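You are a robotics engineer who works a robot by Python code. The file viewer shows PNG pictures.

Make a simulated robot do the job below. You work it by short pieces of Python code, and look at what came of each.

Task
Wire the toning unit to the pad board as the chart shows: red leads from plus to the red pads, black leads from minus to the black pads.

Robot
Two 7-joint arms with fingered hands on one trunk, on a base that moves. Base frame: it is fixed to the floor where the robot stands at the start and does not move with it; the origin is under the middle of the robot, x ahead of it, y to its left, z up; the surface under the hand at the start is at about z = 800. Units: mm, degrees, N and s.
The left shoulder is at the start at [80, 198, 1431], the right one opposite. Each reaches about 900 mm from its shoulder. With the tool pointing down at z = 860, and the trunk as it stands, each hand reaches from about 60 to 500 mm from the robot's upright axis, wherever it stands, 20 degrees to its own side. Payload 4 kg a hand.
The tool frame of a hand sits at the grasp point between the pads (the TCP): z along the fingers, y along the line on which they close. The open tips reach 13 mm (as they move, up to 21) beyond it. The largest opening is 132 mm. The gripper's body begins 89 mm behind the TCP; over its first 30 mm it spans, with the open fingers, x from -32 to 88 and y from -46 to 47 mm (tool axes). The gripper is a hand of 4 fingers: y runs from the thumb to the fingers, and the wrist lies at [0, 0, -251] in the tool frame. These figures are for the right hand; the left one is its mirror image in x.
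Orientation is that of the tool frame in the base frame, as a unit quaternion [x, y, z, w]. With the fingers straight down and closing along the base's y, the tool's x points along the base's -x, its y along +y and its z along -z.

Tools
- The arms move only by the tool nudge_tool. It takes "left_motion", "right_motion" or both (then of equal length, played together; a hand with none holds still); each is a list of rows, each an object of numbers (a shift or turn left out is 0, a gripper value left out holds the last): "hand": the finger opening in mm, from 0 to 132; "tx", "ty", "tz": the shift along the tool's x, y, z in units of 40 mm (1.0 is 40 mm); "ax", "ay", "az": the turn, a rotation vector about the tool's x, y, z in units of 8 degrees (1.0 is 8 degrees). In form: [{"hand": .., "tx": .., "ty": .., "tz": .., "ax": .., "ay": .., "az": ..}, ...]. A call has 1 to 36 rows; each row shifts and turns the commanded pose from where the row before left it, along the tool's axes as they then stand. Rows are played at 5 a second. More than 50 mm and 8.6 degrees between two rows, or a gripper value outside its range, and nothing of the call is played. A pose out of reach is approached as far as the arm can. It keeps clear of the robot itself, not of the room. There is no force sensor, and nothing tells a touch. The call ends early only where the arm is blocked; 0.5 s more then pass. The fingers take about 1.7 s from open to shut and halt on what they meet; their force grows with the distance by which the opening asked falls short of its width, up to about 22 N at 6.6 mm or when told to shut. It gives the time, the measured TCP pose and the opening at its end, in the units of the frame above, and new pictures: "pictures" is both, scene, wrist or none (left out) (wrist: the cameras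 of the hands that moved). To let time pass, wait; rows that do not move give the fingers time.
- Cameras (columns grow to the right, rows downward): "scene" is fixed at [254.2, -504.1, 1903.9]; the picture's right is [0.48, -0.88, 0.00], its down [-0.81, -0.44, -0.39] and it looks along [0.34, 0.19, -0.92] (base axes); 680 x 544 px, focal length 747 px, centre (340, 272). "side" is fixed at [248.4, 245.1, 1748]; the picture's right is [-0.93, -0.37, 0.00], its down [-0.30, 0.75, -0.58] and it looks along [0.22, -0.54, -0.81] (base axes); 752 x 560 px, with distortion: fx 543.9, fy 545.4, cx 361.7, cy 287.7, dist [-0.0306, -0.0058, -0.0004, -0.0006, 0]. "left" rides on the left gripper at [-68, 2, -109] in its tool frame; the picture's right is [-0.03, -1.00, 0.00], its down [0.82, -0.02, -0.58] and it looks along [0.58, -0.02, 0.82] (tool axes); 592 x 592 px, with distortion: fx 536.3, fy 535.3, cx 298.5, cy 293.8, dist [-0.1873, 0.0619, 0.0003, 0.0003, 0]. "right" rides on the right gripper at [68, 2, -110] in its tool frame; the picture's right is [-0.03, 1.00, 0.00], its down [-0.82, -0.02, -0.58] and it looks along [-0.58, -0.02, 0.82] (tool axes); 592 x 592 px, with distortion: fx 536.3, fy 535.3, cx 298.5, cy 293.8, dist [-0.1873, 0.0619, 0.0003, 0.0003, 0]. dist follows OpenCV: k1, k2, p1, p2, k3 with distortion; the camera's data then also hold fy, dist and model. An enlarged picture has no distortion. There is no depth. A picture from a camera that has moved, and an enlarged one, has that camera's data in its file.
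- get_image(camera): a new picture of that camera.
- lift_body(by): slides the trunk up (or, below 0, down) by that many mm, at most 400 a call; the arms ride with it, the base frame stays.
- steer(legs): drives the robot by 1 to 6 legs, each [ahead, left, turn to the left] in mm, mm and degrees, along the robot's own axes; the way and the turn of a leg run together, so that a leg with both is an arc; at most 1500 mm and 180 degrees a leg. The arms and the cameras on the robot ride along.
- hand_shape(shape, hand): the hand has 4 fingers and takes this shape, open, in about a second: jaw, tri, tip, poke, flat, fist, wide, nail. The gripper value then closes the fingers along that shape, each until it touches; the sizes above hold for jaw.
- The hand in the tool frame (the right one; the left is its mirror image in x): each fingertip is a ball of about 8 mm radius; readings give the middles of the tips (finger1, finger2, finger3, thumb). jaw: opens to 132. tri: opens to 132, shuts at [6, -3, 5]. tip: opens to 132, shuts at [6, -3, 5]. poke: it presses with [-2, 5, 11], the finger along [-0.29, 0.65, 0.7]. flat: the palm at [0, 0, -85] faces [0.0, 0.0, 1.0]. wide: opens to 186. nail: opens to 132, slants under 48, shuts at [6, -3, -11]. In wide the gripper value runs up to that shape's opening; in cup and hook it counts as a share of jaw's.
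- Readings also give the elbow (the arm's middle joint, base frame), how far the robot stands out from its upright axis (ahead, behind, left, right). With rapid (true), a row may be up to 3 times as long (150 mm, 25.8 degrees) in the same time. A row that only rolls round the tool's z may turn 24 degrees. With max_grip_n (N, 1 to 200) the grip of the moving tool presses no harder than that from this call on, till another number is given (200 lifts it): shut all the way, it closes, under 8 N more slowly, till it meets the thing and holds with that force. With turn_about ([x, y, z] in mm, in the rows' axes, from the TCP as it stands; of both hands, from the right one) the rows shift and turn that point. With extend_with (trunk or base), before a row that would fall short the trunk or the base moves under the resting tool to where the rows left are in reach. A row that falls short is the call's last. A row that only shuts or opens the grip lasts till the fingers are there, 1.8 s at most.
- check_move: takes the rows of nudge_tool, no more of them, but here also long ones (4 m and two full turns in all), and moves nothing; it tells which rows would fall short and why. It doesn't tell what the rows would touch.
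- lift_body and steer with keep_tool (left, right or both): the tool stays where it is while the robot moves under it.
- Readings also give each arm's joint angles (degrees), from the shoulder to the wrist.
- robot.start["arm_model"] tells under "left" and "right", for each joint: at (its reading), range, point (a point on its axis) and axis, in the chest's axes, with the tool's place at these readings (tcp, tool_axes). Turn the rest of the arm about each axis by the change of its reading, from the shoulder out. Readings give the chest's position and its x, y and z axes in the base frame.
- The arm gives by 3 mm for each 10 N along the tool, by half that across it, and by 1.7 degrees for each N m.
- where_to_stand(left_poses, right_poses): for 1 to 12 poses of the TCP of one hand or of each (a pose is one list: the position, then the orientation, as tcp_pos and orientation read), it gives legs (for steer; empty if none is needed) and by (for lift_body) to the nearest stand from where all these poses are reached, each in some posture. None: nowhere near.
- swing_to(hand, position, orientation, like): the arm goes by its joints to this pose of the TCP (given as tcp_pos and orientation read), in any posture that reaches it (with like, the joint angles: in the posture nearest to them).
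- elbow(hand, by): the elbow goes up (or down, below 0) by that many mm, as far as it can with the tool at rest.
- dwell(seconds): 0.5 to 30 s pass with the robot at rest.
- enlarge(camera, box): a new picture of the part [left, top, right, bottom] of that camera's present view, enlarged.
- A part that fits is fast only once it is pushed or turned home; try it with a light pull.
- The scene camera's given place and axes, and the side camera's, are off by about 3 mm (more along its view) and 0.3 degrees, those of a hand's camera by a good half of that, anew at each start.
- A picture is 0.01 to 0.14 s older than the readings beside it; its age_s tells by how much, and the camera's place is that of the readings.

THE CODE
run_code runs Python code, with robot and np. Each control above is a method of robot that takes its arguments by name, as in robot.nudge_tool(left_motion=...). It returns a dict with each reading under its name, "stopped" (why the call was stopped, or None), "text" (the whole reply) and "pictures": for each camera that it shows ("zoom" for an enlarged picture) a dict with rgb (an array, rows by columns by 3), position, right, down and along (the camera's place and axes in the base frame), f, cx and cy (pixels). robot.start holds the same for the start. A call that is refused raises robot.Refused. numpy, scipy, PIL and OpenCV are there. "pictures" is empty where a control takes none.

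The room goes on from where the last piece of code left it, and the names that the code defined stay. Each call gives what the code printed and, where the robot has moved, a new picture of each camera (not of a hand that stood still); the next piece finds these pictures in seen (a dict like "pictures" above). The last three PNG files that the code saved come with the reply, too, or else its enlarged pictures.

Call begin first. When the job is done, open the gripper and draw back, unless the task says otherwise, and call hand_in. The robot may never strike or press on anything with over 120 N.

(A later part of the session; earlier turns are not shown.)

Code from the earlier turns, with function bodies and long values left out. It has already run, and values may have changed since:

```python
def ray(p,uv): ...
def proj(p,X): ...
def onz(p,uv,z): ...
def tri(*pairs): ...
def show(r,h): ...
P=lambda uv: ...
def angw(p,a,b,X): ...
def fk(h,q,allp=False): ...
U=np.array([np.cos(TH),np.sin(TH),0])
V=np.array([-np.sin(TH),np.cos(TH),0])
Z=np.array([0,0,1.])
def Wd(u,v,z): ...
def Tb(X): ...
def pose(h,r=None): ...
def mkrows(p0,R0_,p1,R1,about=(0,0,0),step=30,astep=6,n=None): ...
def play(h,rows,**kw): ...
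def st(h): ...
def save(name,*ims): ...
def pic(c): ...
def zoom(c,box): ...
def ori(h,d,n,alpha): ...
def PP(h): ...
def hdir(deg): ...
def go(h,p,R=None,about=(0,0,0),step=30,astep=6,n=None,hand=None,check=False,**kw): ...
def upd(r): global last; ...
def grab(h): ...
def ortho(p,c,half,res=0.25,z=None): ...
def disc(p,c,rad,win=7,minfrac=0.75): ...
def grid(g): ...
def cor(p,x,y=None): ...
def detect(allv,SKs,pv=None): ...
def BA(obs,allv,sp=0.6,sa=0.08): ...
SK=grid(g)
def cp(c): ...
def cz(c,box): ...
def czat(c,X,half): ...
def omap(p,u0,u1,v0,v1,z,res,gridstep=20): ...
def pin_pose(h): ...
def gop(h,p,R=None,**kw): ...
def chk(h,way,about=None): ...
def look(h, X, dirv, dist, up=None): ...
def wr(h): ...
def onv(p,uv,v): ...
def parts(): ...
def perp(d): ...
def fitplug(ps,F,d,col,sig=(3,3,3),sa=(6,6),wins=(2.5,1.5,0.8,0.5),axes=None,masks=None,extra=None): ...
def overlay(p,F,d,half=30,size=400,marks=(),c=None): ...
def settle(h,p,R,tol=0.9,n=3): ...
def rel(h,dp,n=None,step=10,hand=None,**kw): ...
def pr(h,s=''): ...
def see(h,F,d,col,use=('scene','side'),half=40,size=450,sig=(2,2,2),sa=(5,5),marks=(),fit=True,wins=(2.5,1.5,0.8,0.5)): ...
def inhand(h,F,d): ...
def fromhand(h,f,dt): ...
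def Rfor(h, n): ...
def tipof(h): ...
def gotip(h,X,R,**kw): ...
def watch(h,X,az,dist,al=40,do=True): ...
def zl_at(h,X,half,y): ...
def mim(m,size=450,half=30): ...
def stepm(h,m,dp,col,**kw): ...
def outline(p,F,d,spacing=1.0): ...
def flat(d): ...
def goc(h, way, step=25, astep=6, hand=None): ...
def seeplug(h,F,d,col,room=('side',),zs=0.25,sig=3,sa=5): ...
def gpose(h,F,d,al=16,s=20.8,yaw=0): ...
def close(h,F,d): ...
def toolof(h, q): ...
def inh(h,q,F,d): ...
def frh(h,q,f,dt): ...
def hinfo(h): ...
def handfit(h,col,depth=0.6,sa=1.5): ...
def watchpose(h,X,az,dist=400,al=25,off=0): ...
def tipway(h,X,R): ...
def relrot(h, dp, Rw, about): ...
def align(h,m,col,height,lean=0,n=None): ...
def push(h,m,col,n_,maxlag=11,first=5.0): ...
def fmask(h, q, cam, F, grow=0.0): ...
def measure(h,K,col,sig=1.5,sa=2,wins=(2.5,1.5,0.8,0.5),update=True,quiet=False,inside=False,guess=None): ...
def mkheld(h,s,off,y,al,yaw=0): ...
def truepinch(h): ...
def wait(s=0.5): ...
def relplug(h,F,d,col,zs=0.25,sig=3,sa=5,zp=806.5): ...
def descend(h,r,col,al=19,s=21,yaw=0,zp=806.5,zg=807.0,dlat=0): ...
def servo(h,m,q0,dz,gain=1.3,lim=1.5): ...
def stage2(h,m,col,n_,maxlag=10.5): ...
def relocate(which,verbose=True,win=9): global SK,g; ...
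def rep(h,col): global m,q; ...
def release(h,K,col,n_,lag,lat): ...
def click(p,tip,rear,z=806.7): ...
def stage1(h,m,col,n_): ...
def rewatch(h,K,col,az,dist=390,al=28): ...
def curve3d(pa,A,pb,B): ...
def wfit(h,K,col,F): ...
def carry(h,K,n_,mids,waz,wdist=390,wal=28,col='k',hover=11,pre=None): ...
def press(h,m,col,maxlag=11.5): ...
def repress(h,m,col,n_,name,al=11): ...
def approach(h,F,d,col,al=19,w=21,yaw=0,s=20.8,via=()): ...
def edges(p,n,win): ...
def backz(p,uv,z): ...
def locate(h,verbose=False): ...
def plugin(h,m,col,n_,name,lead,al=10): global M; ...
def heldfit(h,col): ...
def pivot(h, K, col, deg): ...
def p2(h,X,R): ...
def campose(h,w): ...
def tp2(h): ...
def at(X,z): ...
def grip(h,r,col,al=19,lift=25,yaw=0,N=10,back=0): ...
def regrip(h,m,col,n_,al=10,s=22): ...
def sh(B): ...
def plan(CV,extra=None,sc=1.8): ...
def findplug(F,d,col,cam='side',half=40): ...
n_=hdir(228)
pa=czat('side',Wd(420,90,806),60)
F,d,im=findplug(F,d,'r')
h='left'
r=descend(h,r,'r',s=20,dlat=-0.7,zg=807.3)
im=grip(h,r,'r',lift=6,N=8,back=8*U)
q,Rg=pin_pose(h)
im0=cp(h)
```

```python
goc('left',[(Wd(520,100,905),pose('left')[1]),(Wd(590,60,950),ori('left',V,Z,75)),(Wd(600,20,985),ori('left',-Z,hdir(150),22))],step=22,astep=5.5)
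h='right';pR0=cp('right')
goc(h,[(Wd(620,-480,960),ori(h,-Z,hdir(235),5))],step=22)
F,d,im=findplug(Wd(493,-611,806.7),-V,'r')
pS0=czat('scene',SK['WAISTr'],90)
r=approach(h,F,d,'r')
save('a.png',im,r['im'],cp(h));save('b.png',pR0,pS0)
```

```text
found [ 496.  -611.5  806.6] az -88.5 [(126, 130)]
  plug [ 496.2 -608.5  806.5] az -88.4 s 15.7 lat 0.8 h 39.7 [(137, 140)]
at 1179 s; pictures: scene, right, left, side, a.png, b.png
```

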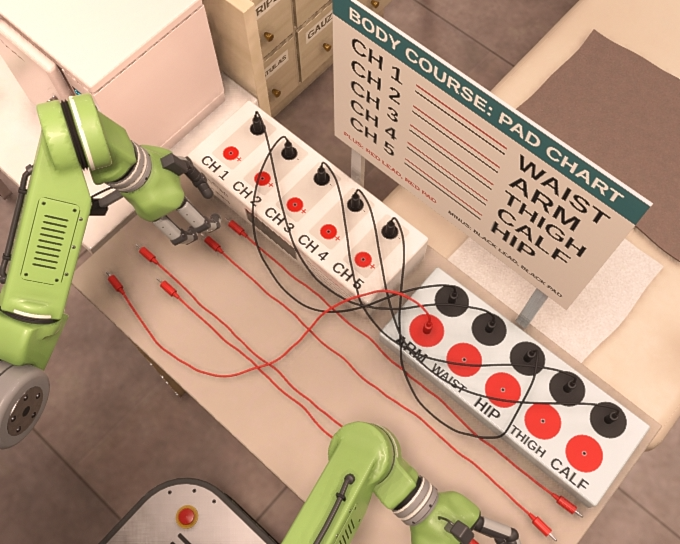

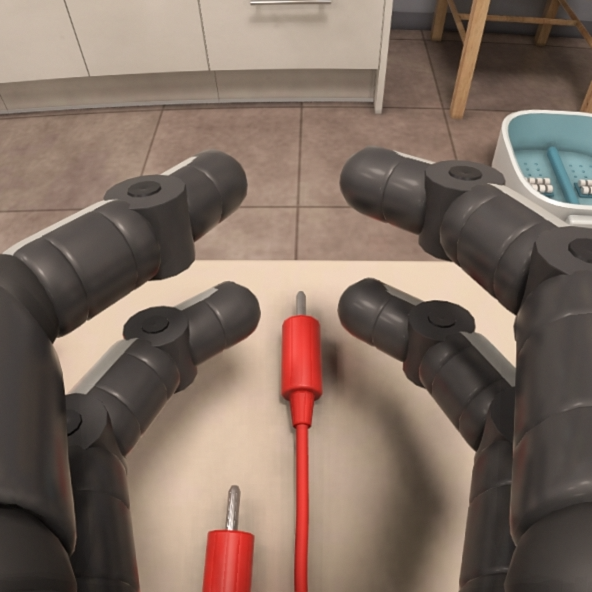

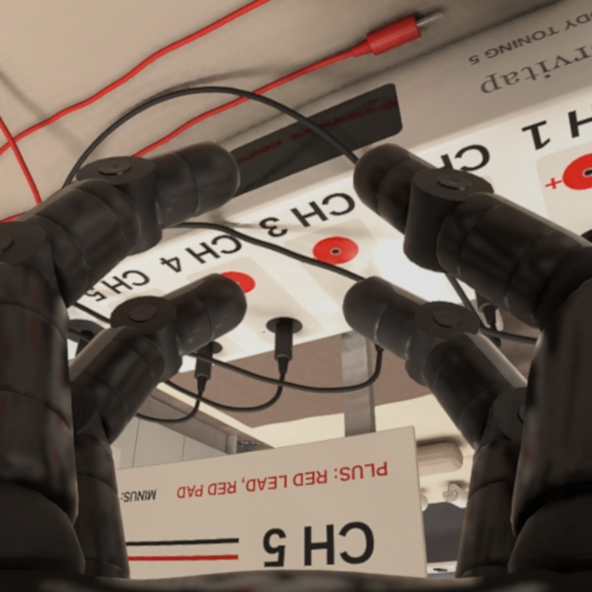

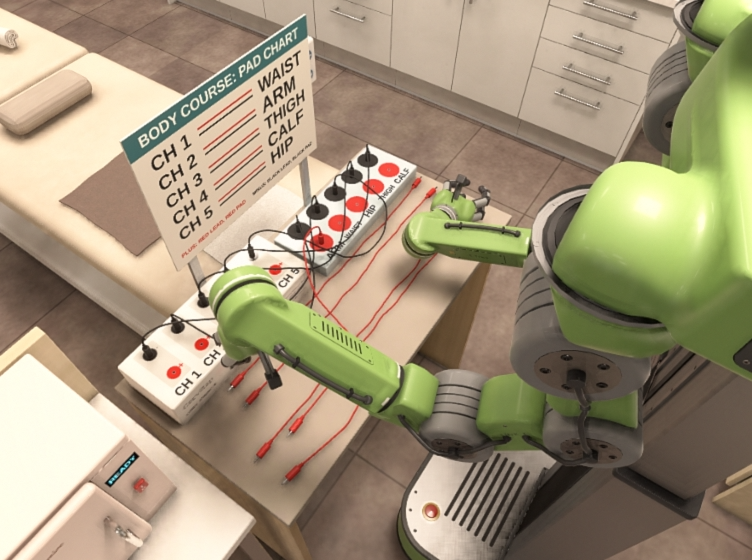

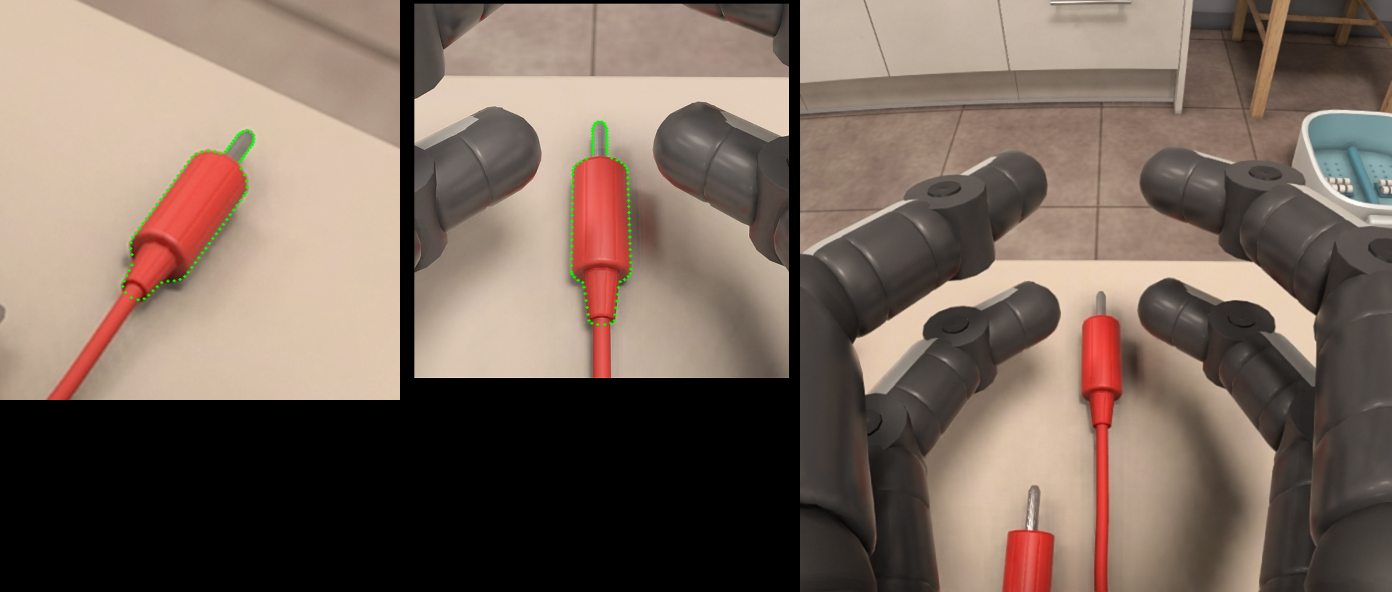

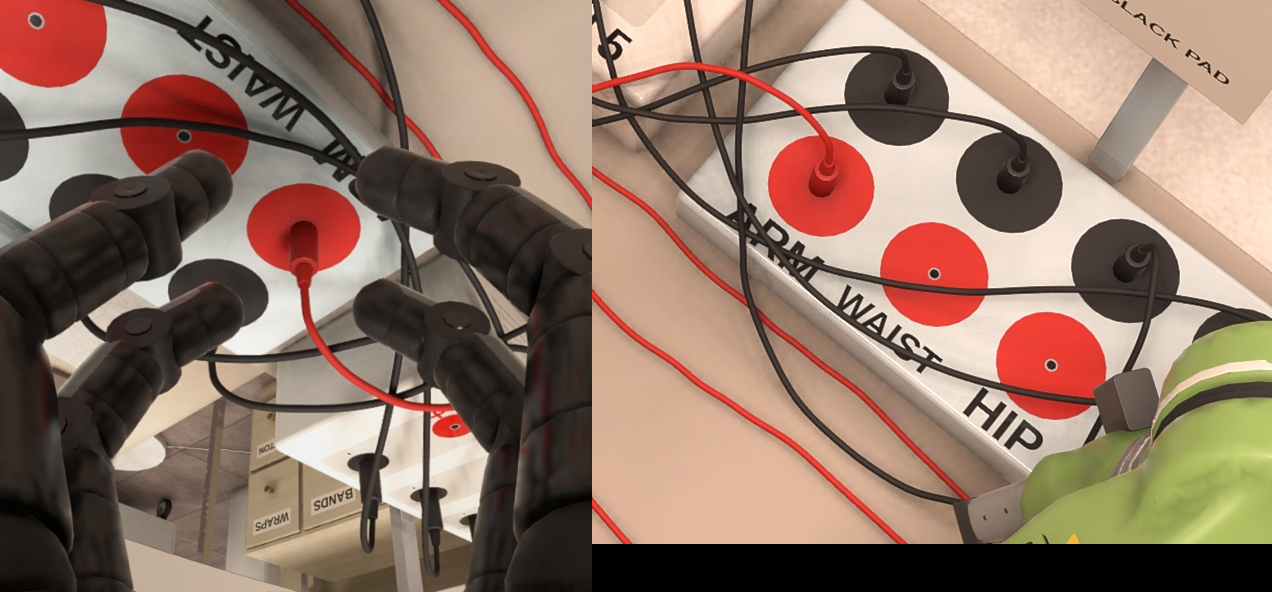

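```python
def sh2(B): return [(x-592,y) for x,y in B]
c2=curve3d(pR0,[(10,133),(70,129),(130,123),(184,124),(240,131),(300,148)],pS0,sh2([(700,200),(760,243),(810,267),(870,282),(935,289),(1000,291),(1060,290),(1120,290),(1180,296)]))
c4=curve3d(pR0,[(110,2),(170,18),(230,50),(290,92),(340,140)],pS0,sh2([(745,215),(780,265),(820,305),(870,338),(930,368),(1000,390),(1060,400),(1095,403)]))
print(c2,c4,Tb(SK['WAISTr']),Tb(SK['HIPr']))
r=descend(h,r,'r',s=21.5);im=grip(h,r,'r',N=8)
save('a.png',im)
```

```text
[[ 728.3 -421.2  869.     0. ]
 [ 717.4 -405.8  861.1    0.1]
 [ 707.8 -389.4  848.2    0.1]
 [ 696.5 -373.2  842.6    0.1]
 [ 685.2 -354.5  838.     0.3]
 [ 672.  -334.3  842.1    0. ]] [[ 665.3 -419.9  873.3    0. ]
 [ 663.7 -403.3  855.1    0.2]
 [ 655.6 -383.8  862.     0.1]
 [ 644.6 -367.6  885.1    0.1]
 [ 634.6 -360.5  916.3    0. ]] [ 704.9 -367.5  834.5] [ 706.1 -437.5  834.5]
  plug [ 495.9 -609.7  806.7] az -88.3 s 24.6 lat 0.9 h 18.2 [(126, 136)]
  plug [ 496.2 -609.2  806.5] az -88.3 s 20.8 lat 0.5 h 7.5 [(132, 135)]
  held s 20.8 off -2.6 y -0.7 alpha 20.3 yaw 0.8 [(108, 136)] [[-18.6, 12.0, 5.3], [-17.8, -12.0, 4.7]]
at 1188 s; pictures: scene, right, side, a.png
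```

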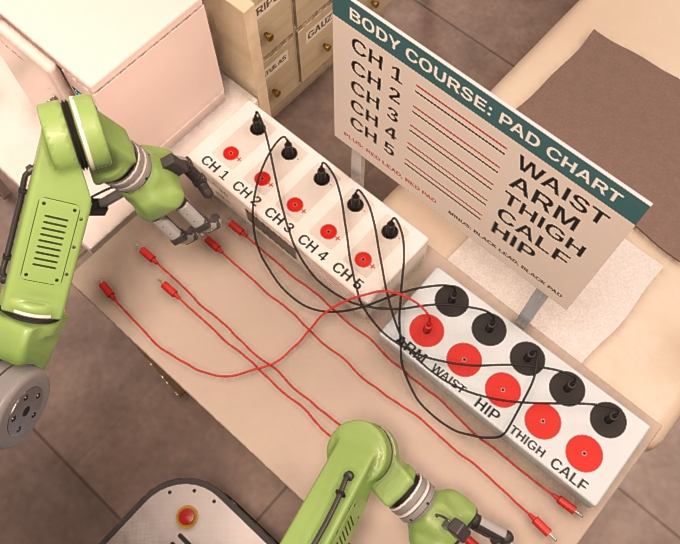

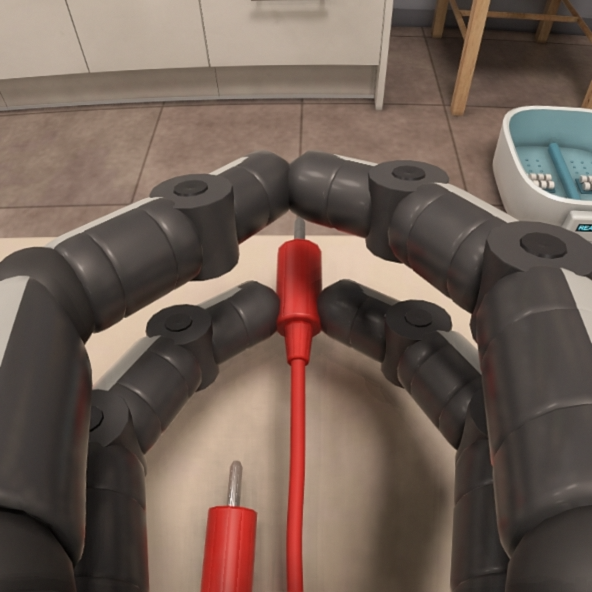

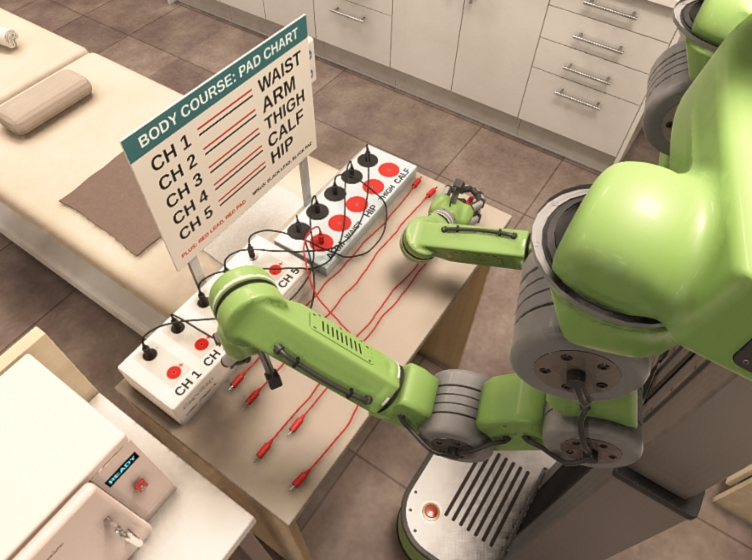

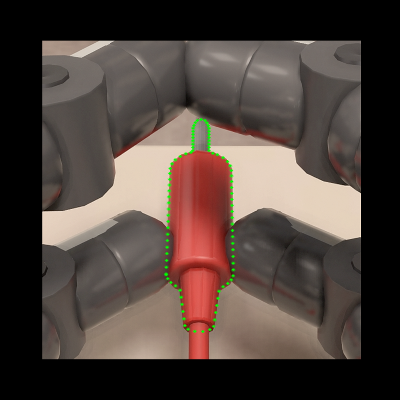

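```python
ims=[]
for i in range(2):
    pa=czat('side',Wd(430,90,806),60);ims.append(omap(pa,380,480,-20,190,804,0.3,20))
    if i==0: wait(3)
save('a.png',np.vstack(ims))
```

```text
at 1191 s; pictures: scene, side, a.png
```

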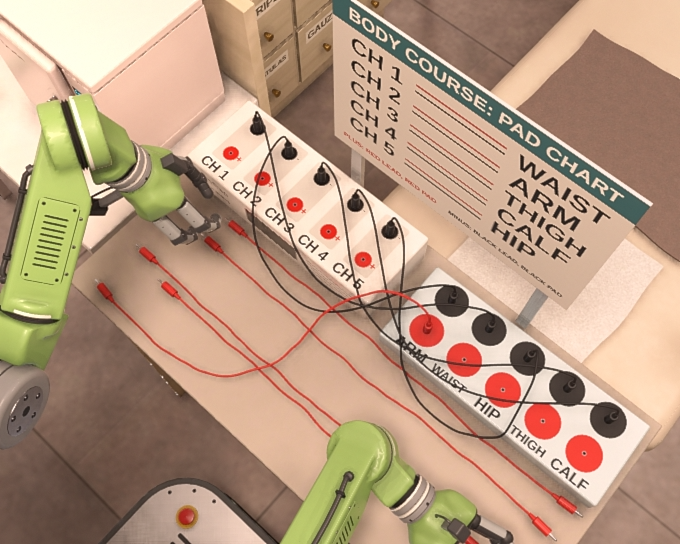

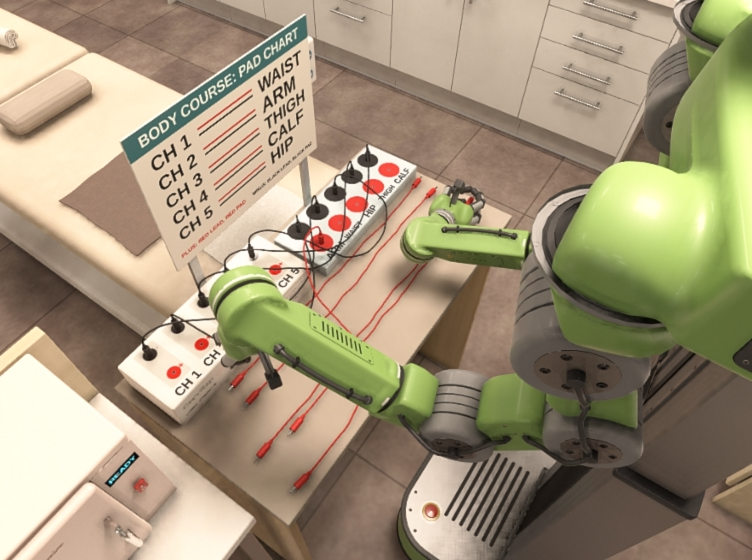

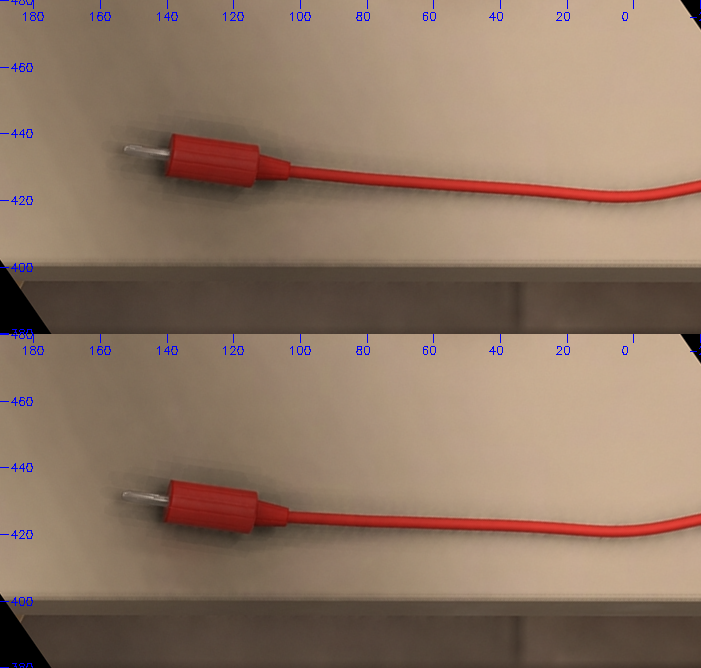

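```python
h='left'
F,d,im=findplug(Wd(431,139.5,806.7),hdir(84),'r')
Fp=F-7*U
r=approach(h,Fp,hdir(86),'r',w=34)
if r['info'][0]<90:
    F,d,im=findplug(Fp,hdir(86),'r');r=relplug(h,F,d,'r')
save('a.png',im,r['im'],cp(h))
```

```text
found [427.9 140.4 806.6] az 82.8 [(114, 149)]
  plug [425.2 140.7 806.5] az 82.2 s 24.4 lat -4.7 h 38.8 [(129, 138)]
at 1200 s; pictures: scene, left, side, a.png
```

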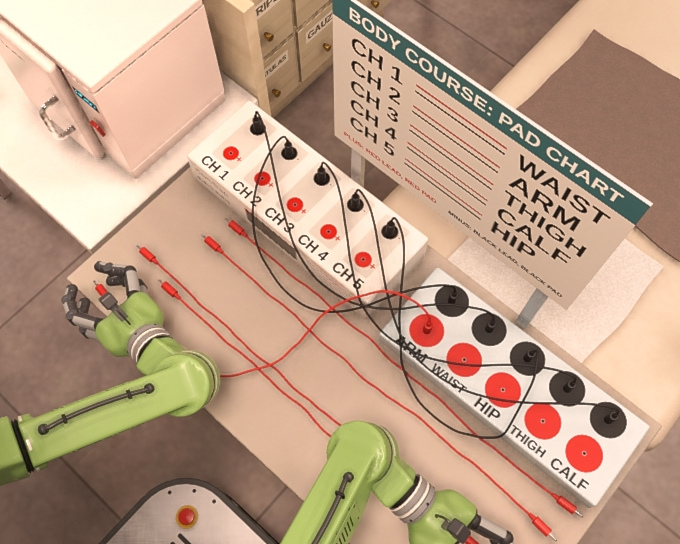

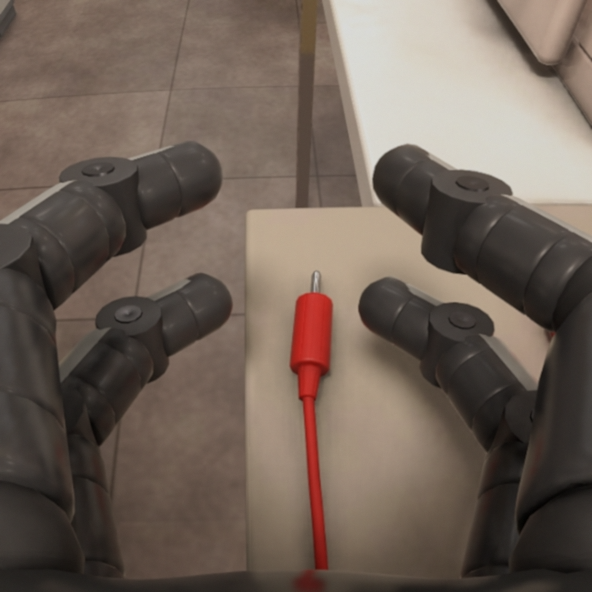

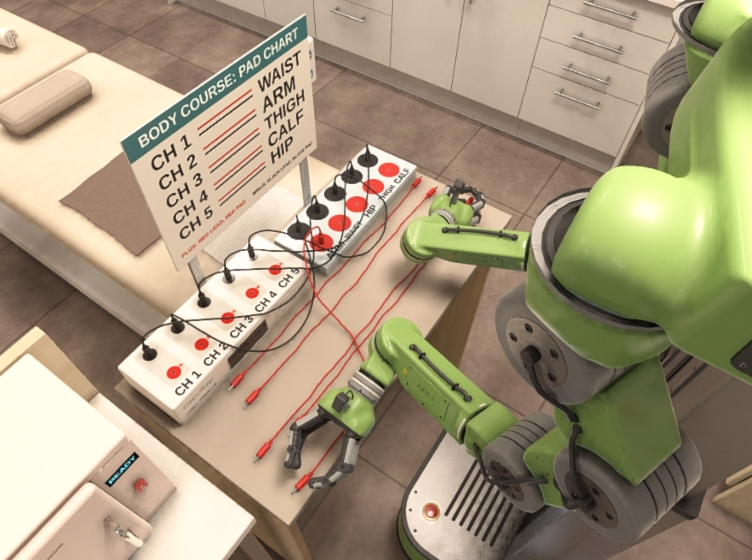

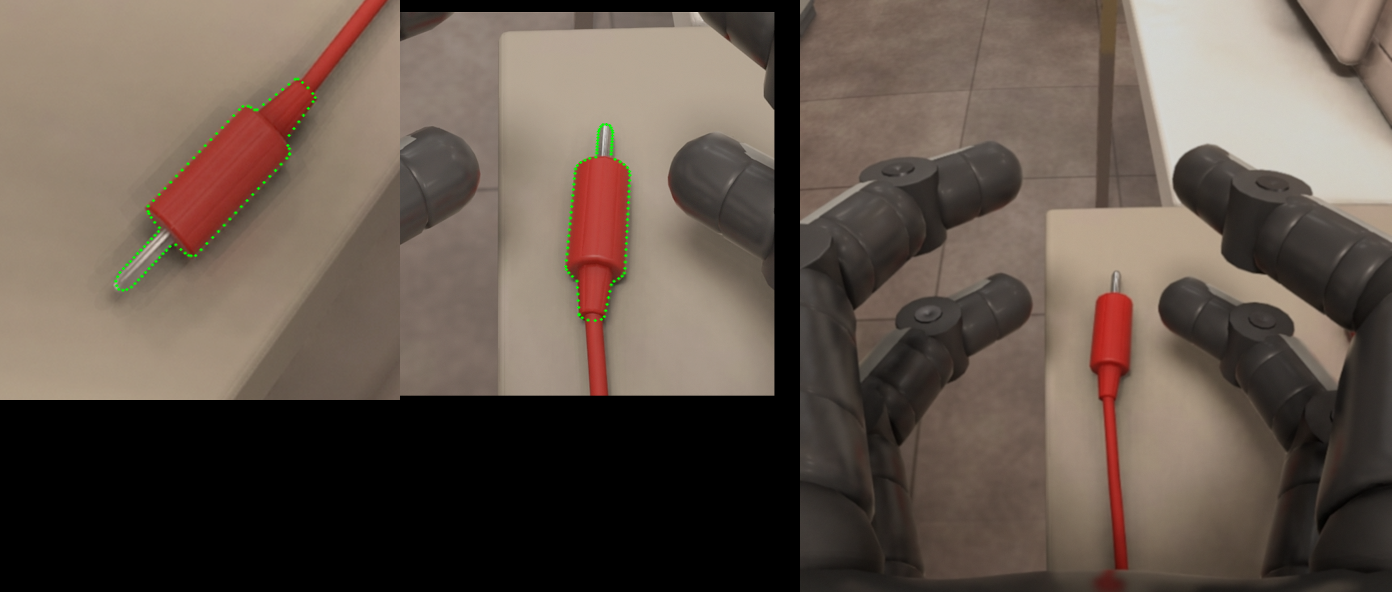

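```python
for i in range(3):
    wait(2);r=relplug(h,r['F'],r['d'],'r')
```

```text
plug [425.2 140.8 806.6] az 82.2 s 24.4 lat -4.8 h 38.9 [(124, 138)]
  plug [425.2 140.8 806.5] az 82.2 s 24.4 lat -4.8 h 38.9 [(123, 138)]
  plug [425.2 140.8 806.5] az 82.2 s 24.4 lat -4.8 h 38.9 [(125, 138)]
at 1206 s; pictures: scene, side, 3626_zoom.png, 3629_zoom.png, 3632_zoom.png
```

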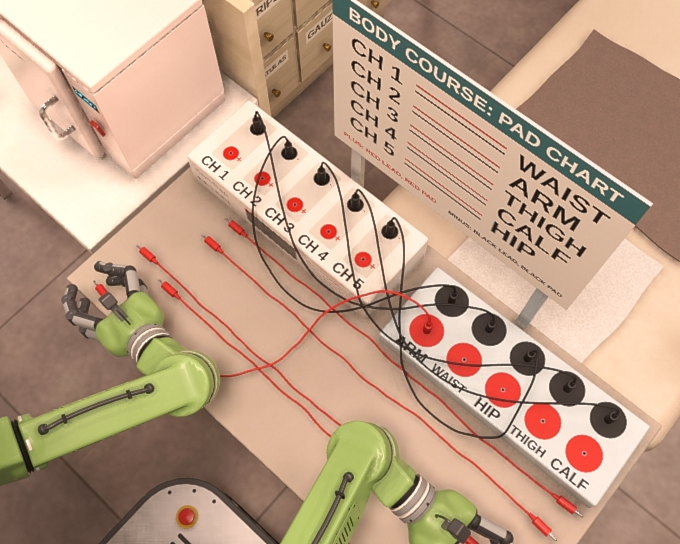

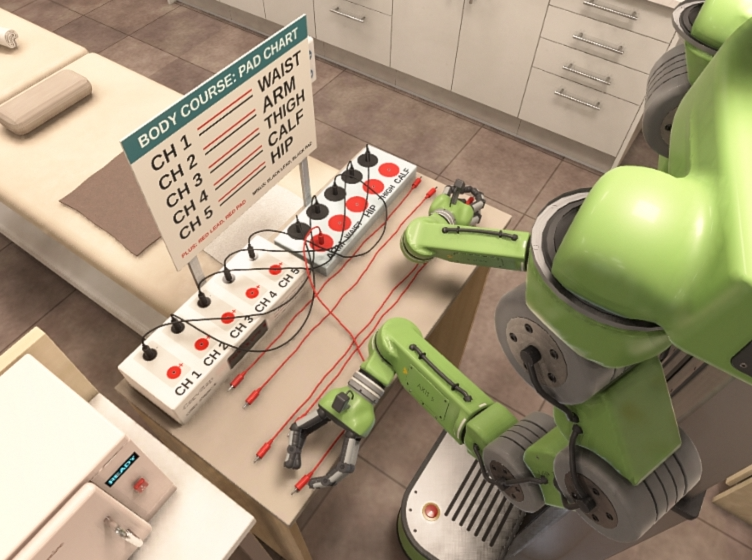

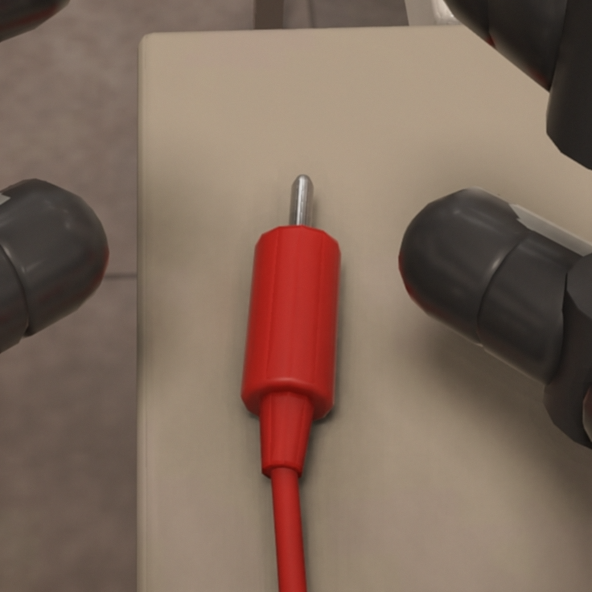

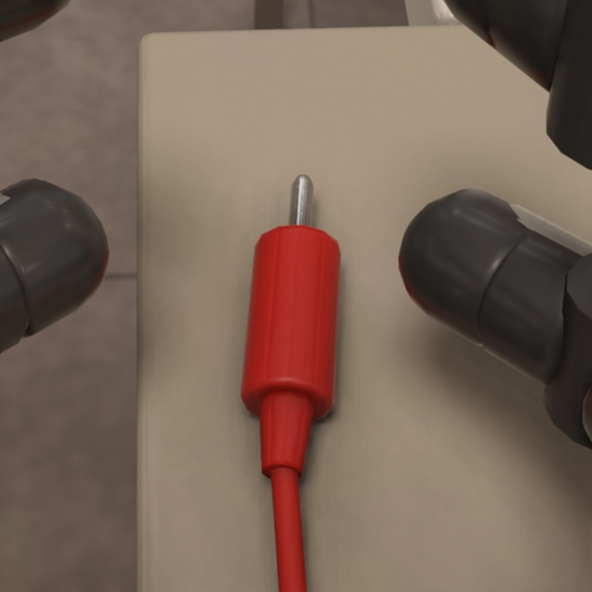

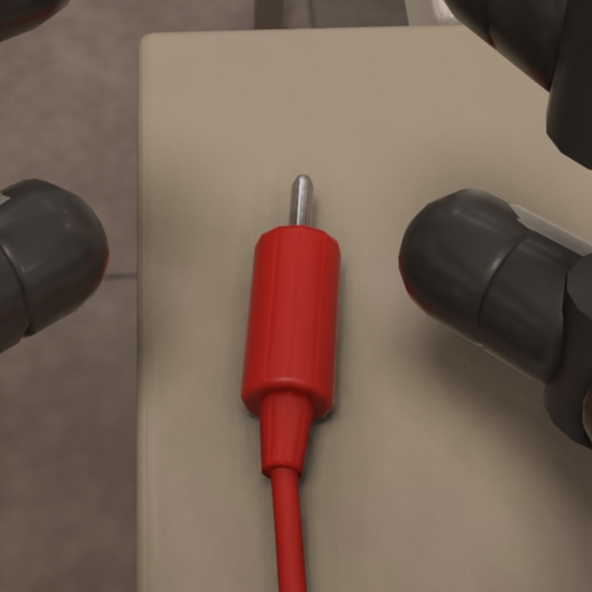

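```python
play(h,[{'hand':22}])
r=descend(h,r,'r',s=20)
im=grip(h,r,'r',lift=6,N=8,back=5*U)
q,Rg=pin_pose(h)
goc(h,[(Wd(458,134,814),Rg)],step=10);wait()
rel(h,(808.6-pin_pose(h)[0][2])*Z,step=3);wait()
play(h,[{'hand':26},{},{}],max_grip_n=200)
rel(h,35*Z,step=10);wait(1.0)
goc('left',[(Wd(520,100,905),pose('left')[1]),(Wd(590,60,950),ori('left',V,Z,75)),(Wd(600,20,985),ori('left',-Z,hdir(150),22))],step=22,astep=5.5)
h='right';n_=hdir(222);K=SK['WAISTr']
im=heldfit(h,'r')
q,Rg=pin_pose(h)
goc(h,[(q+40*Z+15*U+20*V,Rg),(Wd(590,-520,915),Rfor(h,hdir(255))),(Wd(640,-440,940),Rfor(h,hdir(230))),tipway(h,K+62*Z+30*hdir(215),Rfor(h,n_))],step=20,astep=5)
goc('left',[watchpose('left',K+15*Z,160,385,al=24)],hand=132);wait()
save('a.png',im,czat('left',K+15*Z,100),cp('right'))
```

```text
plug [425.5 140.4 806.4] az 82.1 s 18.9 lat 0.7 h 17.1 [(126, 137)]
  plug [424.2 141.  806.3] az 82.3 s 20.9 lat 1.2 h 6.3 [(129, 135)]
  held s 22.5 off -1.8 y 1.0 alpha 20.1 yaw 0.3 [(112, 135)] [[17.5, 12.2, 6.1], [18.5, -12.3, 6.3]]
  held s 20.6 off -2.6 y -0.7 alpha 20.7 yaw 0.9 [(111, 136)] [[-18.6, 12.0, 5.3], [-17.8, -12.0, 4.7]]
at 1240 s; pictures: scene, right, left, side, a.png
```

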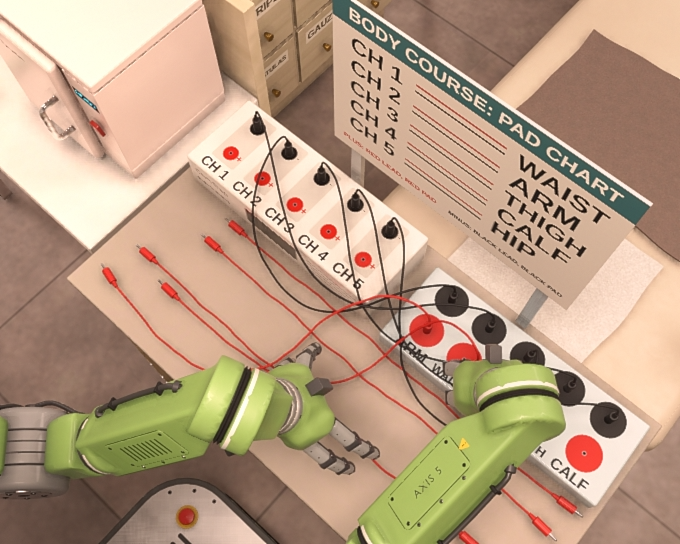

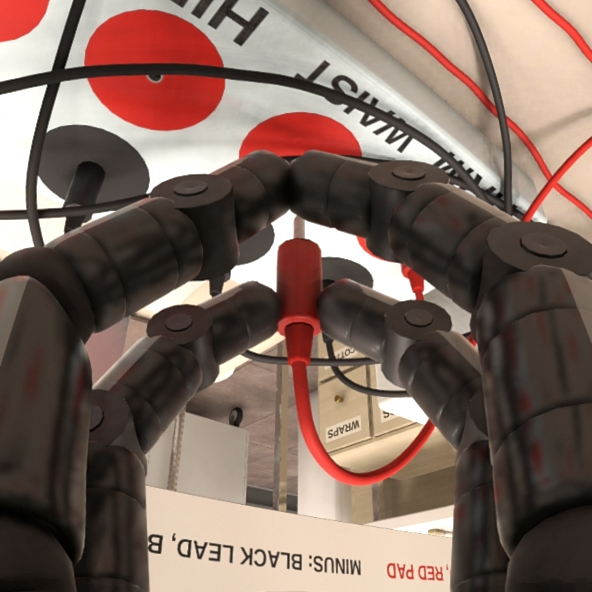

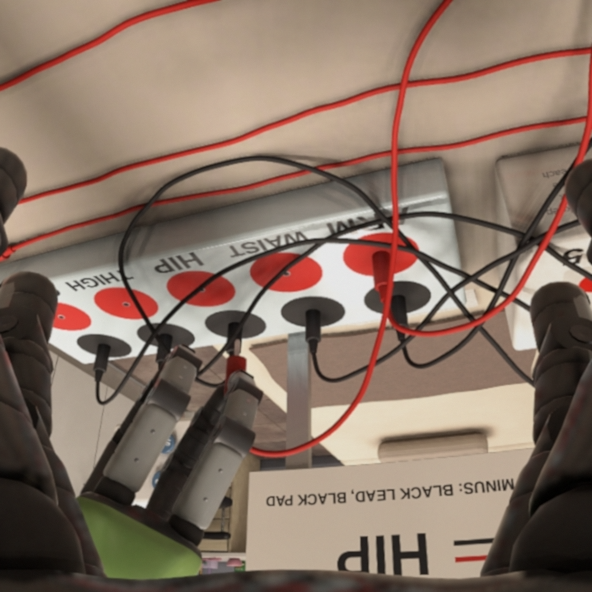

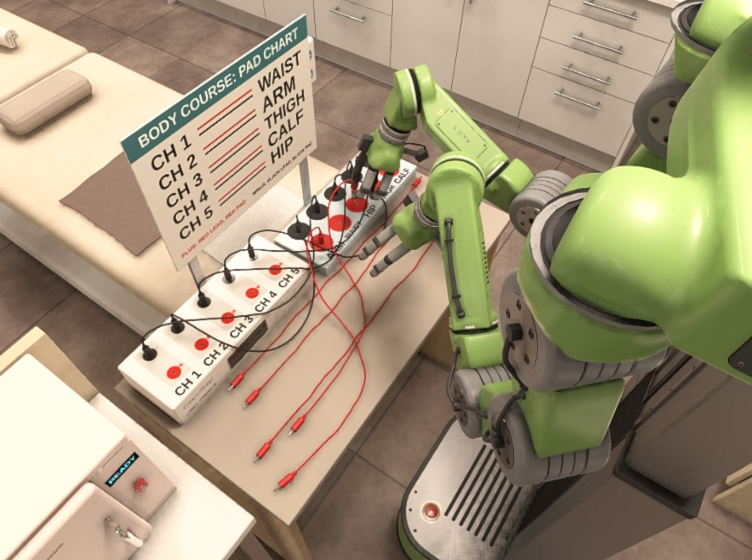

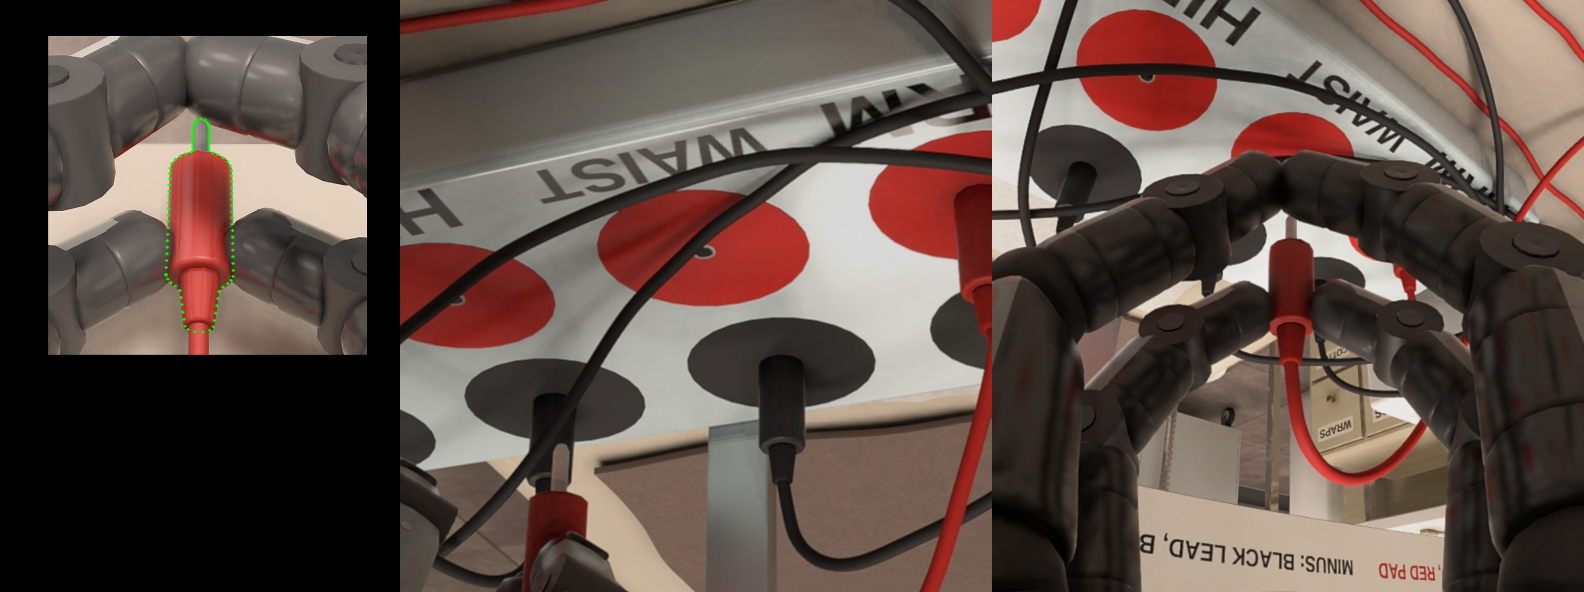

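```python
y,u_=locate('left');pa=zl_at('left',K+5*Z,50,y)
pb=czat('side',K+5*Z,35)
save('a.png',pa,pb)
```

```text
at 1240 s; pictures: a.png
```

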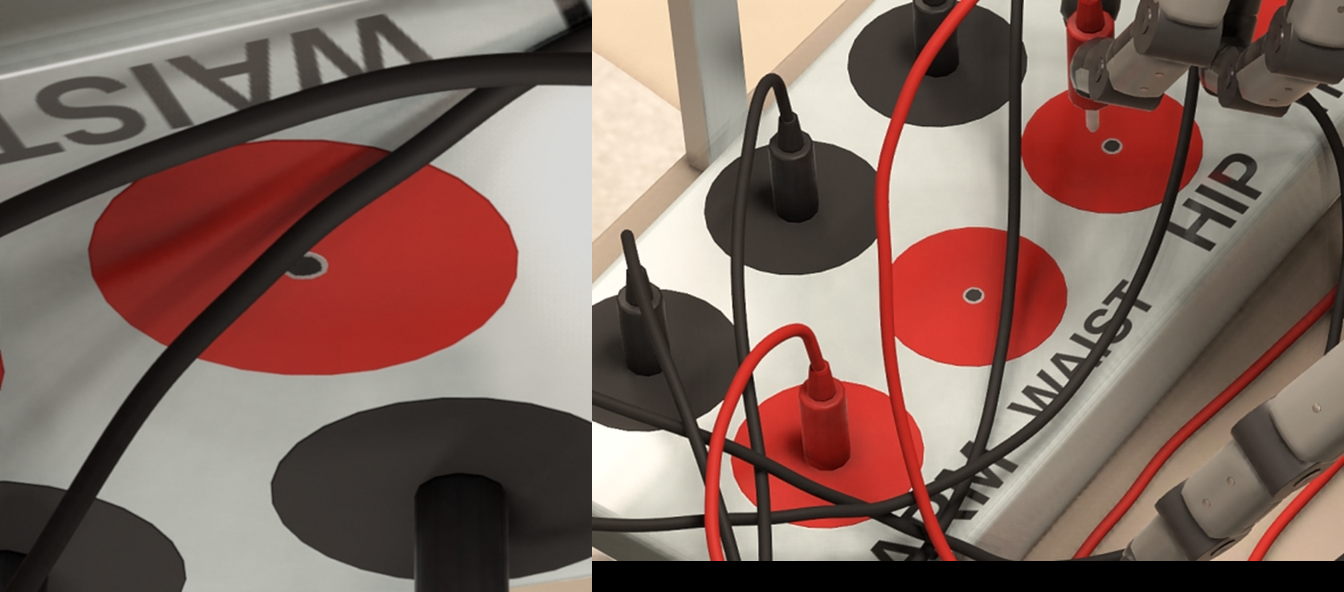

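```python
c2=curve3d(pa,[(440,135),(380,178),(320,218),(260,280),(200,335),(140,415),(80,500)],pb,sh2([(965,485),(985,430),(998,370),(1008,300),(1013,230),(1015,160),(1016,80),(1017,10)]))
print(c2,[round(float(np.linalg.norm(c[:2]-Tb(K)[:2])),1) for c in c2])
goc(h,[tipway(h,K+45*Z+8*hdir(30),Rfor(h,n_)),tipway(h,K+25*Z+3*hdir(30),Rfor(h,n_)),tipway(h,K+12*Z,Rfor(h,n_))],step=8);wait()
m=measure(h,K,'r',sig=2,wins=(3.5,2.5,1.5,0.8,0.5))
save('a.png',mim(m,400,30))
```

```text
[[ 678.2 -341.1  838.6    0.1]
 [ 682.8 -350.   839.9    0.3]
 [ 688.  -359.1  840.2    0.2]
 [ 693.1 -368.5  843.9    0.2]
 [ 698.8 -378.   846.     0.2]
 [ 705.8 -388.8  851.9    0.2]
 [ 712.  -398.7  858.5    0.2]] [37.5, 28.2, 18.9, 11.9, 12.1, 21.3, 32.0]
  tip [ 1.8  0.4 11.8] tilt [ 0.3 -0.4] [(102, 136), (72, 143)] discs 4 9 | byhand [ 1.8  0.4 11.8] s 20.6 off -2.5 y -0.7 alpha 20.8 yaw 0.4
at 1244 s; pictures: scene, right, side, a.png
```

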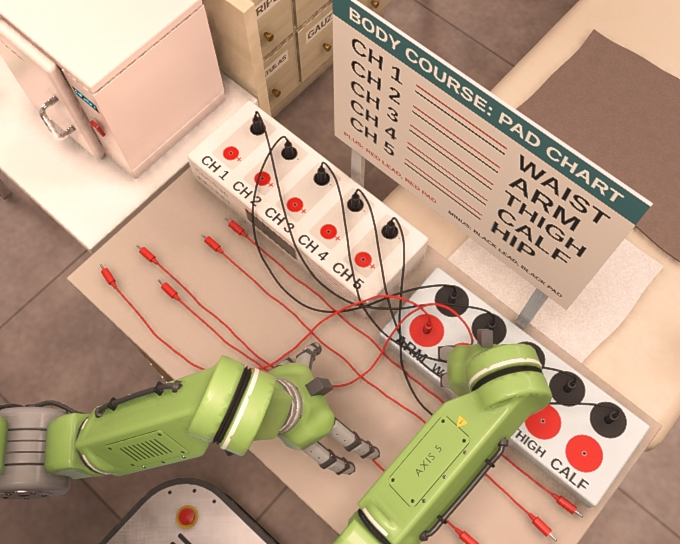

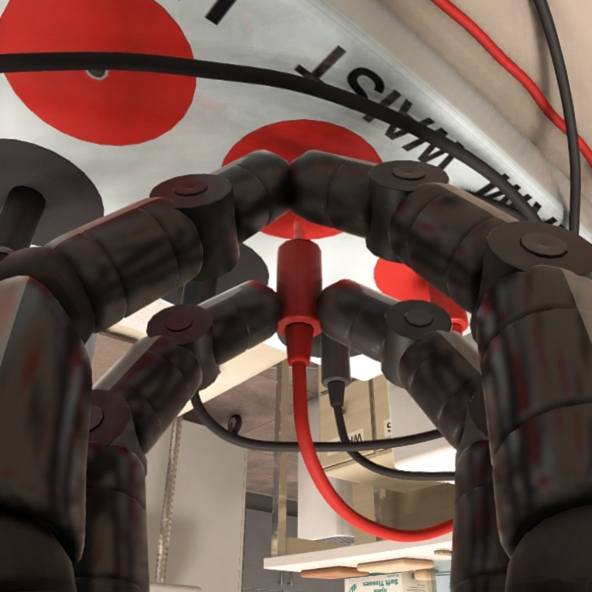

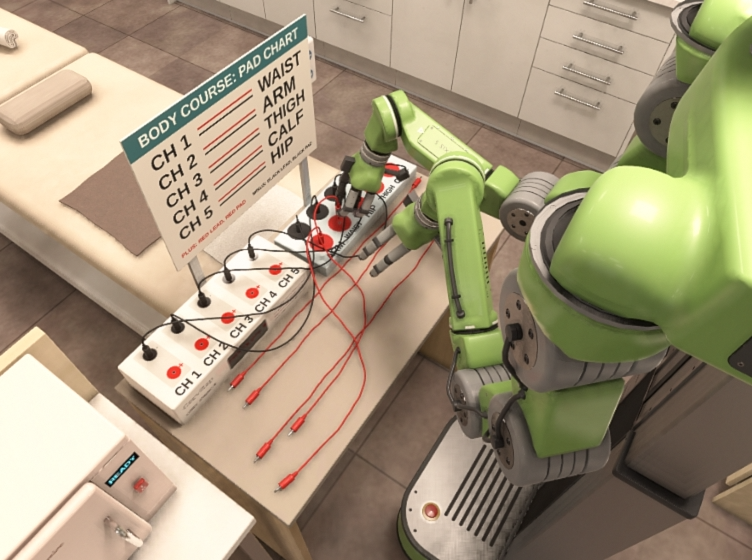

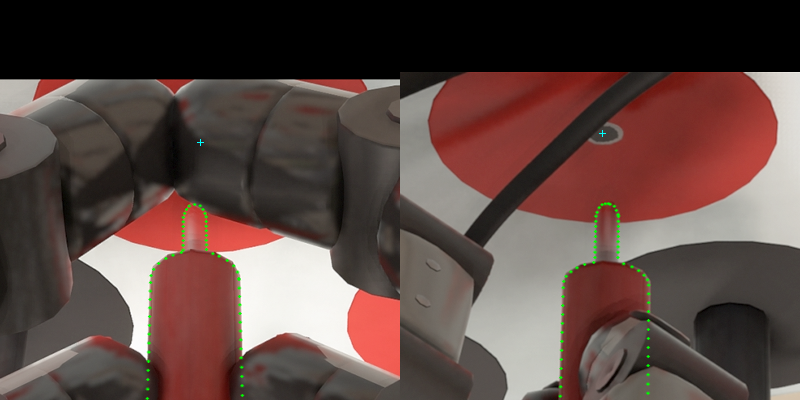

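```python
m=plugin(h,m,'r',n_,'WAISTr',7,al=10)
```

```text
tip [1.8 1.7 3.1] tilt [ 0.2 -0.2] [(98, 137), (66, 143)] discs 4 8 | byhand [1.8 1.7 3.1] s 20.7 off -2.8 y -0.7 alpha 20.8 yaw 0.5
  tip [-0.9 -0.6  1.7] tilt [-0.  -0.2] [(84, 137), (66, 143)] discs 4 8 | byhand [-0.9 -0.6  1.7] s 20.6 off -2.6 y -0.7 alpha 20.9 yaw 0.7
  tip [ 0.8 -0.4  3. ] tilt [ 0.3 -0.1] [(99, 136), (65, 143)] discs 4 8 | byhand [ 0.8 -0.4  3. ] s 20.6 off -2.6 y -0.7 alpha 20.6 yaw 0.6
  tip [-0.8  1.   1.9] tilt [-0.  -0.1] [(93, 137), (68, 143)] discs 4 8 | byhand [-0.8  1.   1.9] s 20.5 off -2.5 y -0.7 alpha 20.9 yaw 0.7
  tip [ 0.8 -0.3  3.2] tilt [ 0.2 -0.2] [(98, 137), (65, 143)] discs 4 8 | byhand [ 0.8 -0.3  3.2] s 20.6 off -2.6 y -0.7 alpha 20.8 yaw 0.5
Traceback (most recent call last):
  File "code143", line 1, in <module>
    m=plugin(h,m,'r',n_,'WAISTr',7,al=10)
  File "code87", line 28, in plugin
    else: raise RuntimeError('not centred')
          ^^^^^^^^^^^^^^^^^^^^^^^^^^^^^^^^^
RuntimeError: not centred
at 1249 s; pictures: scene, right, side, 3715_zoom.png, 3721_zoom.png, 3723_zoom.png
```

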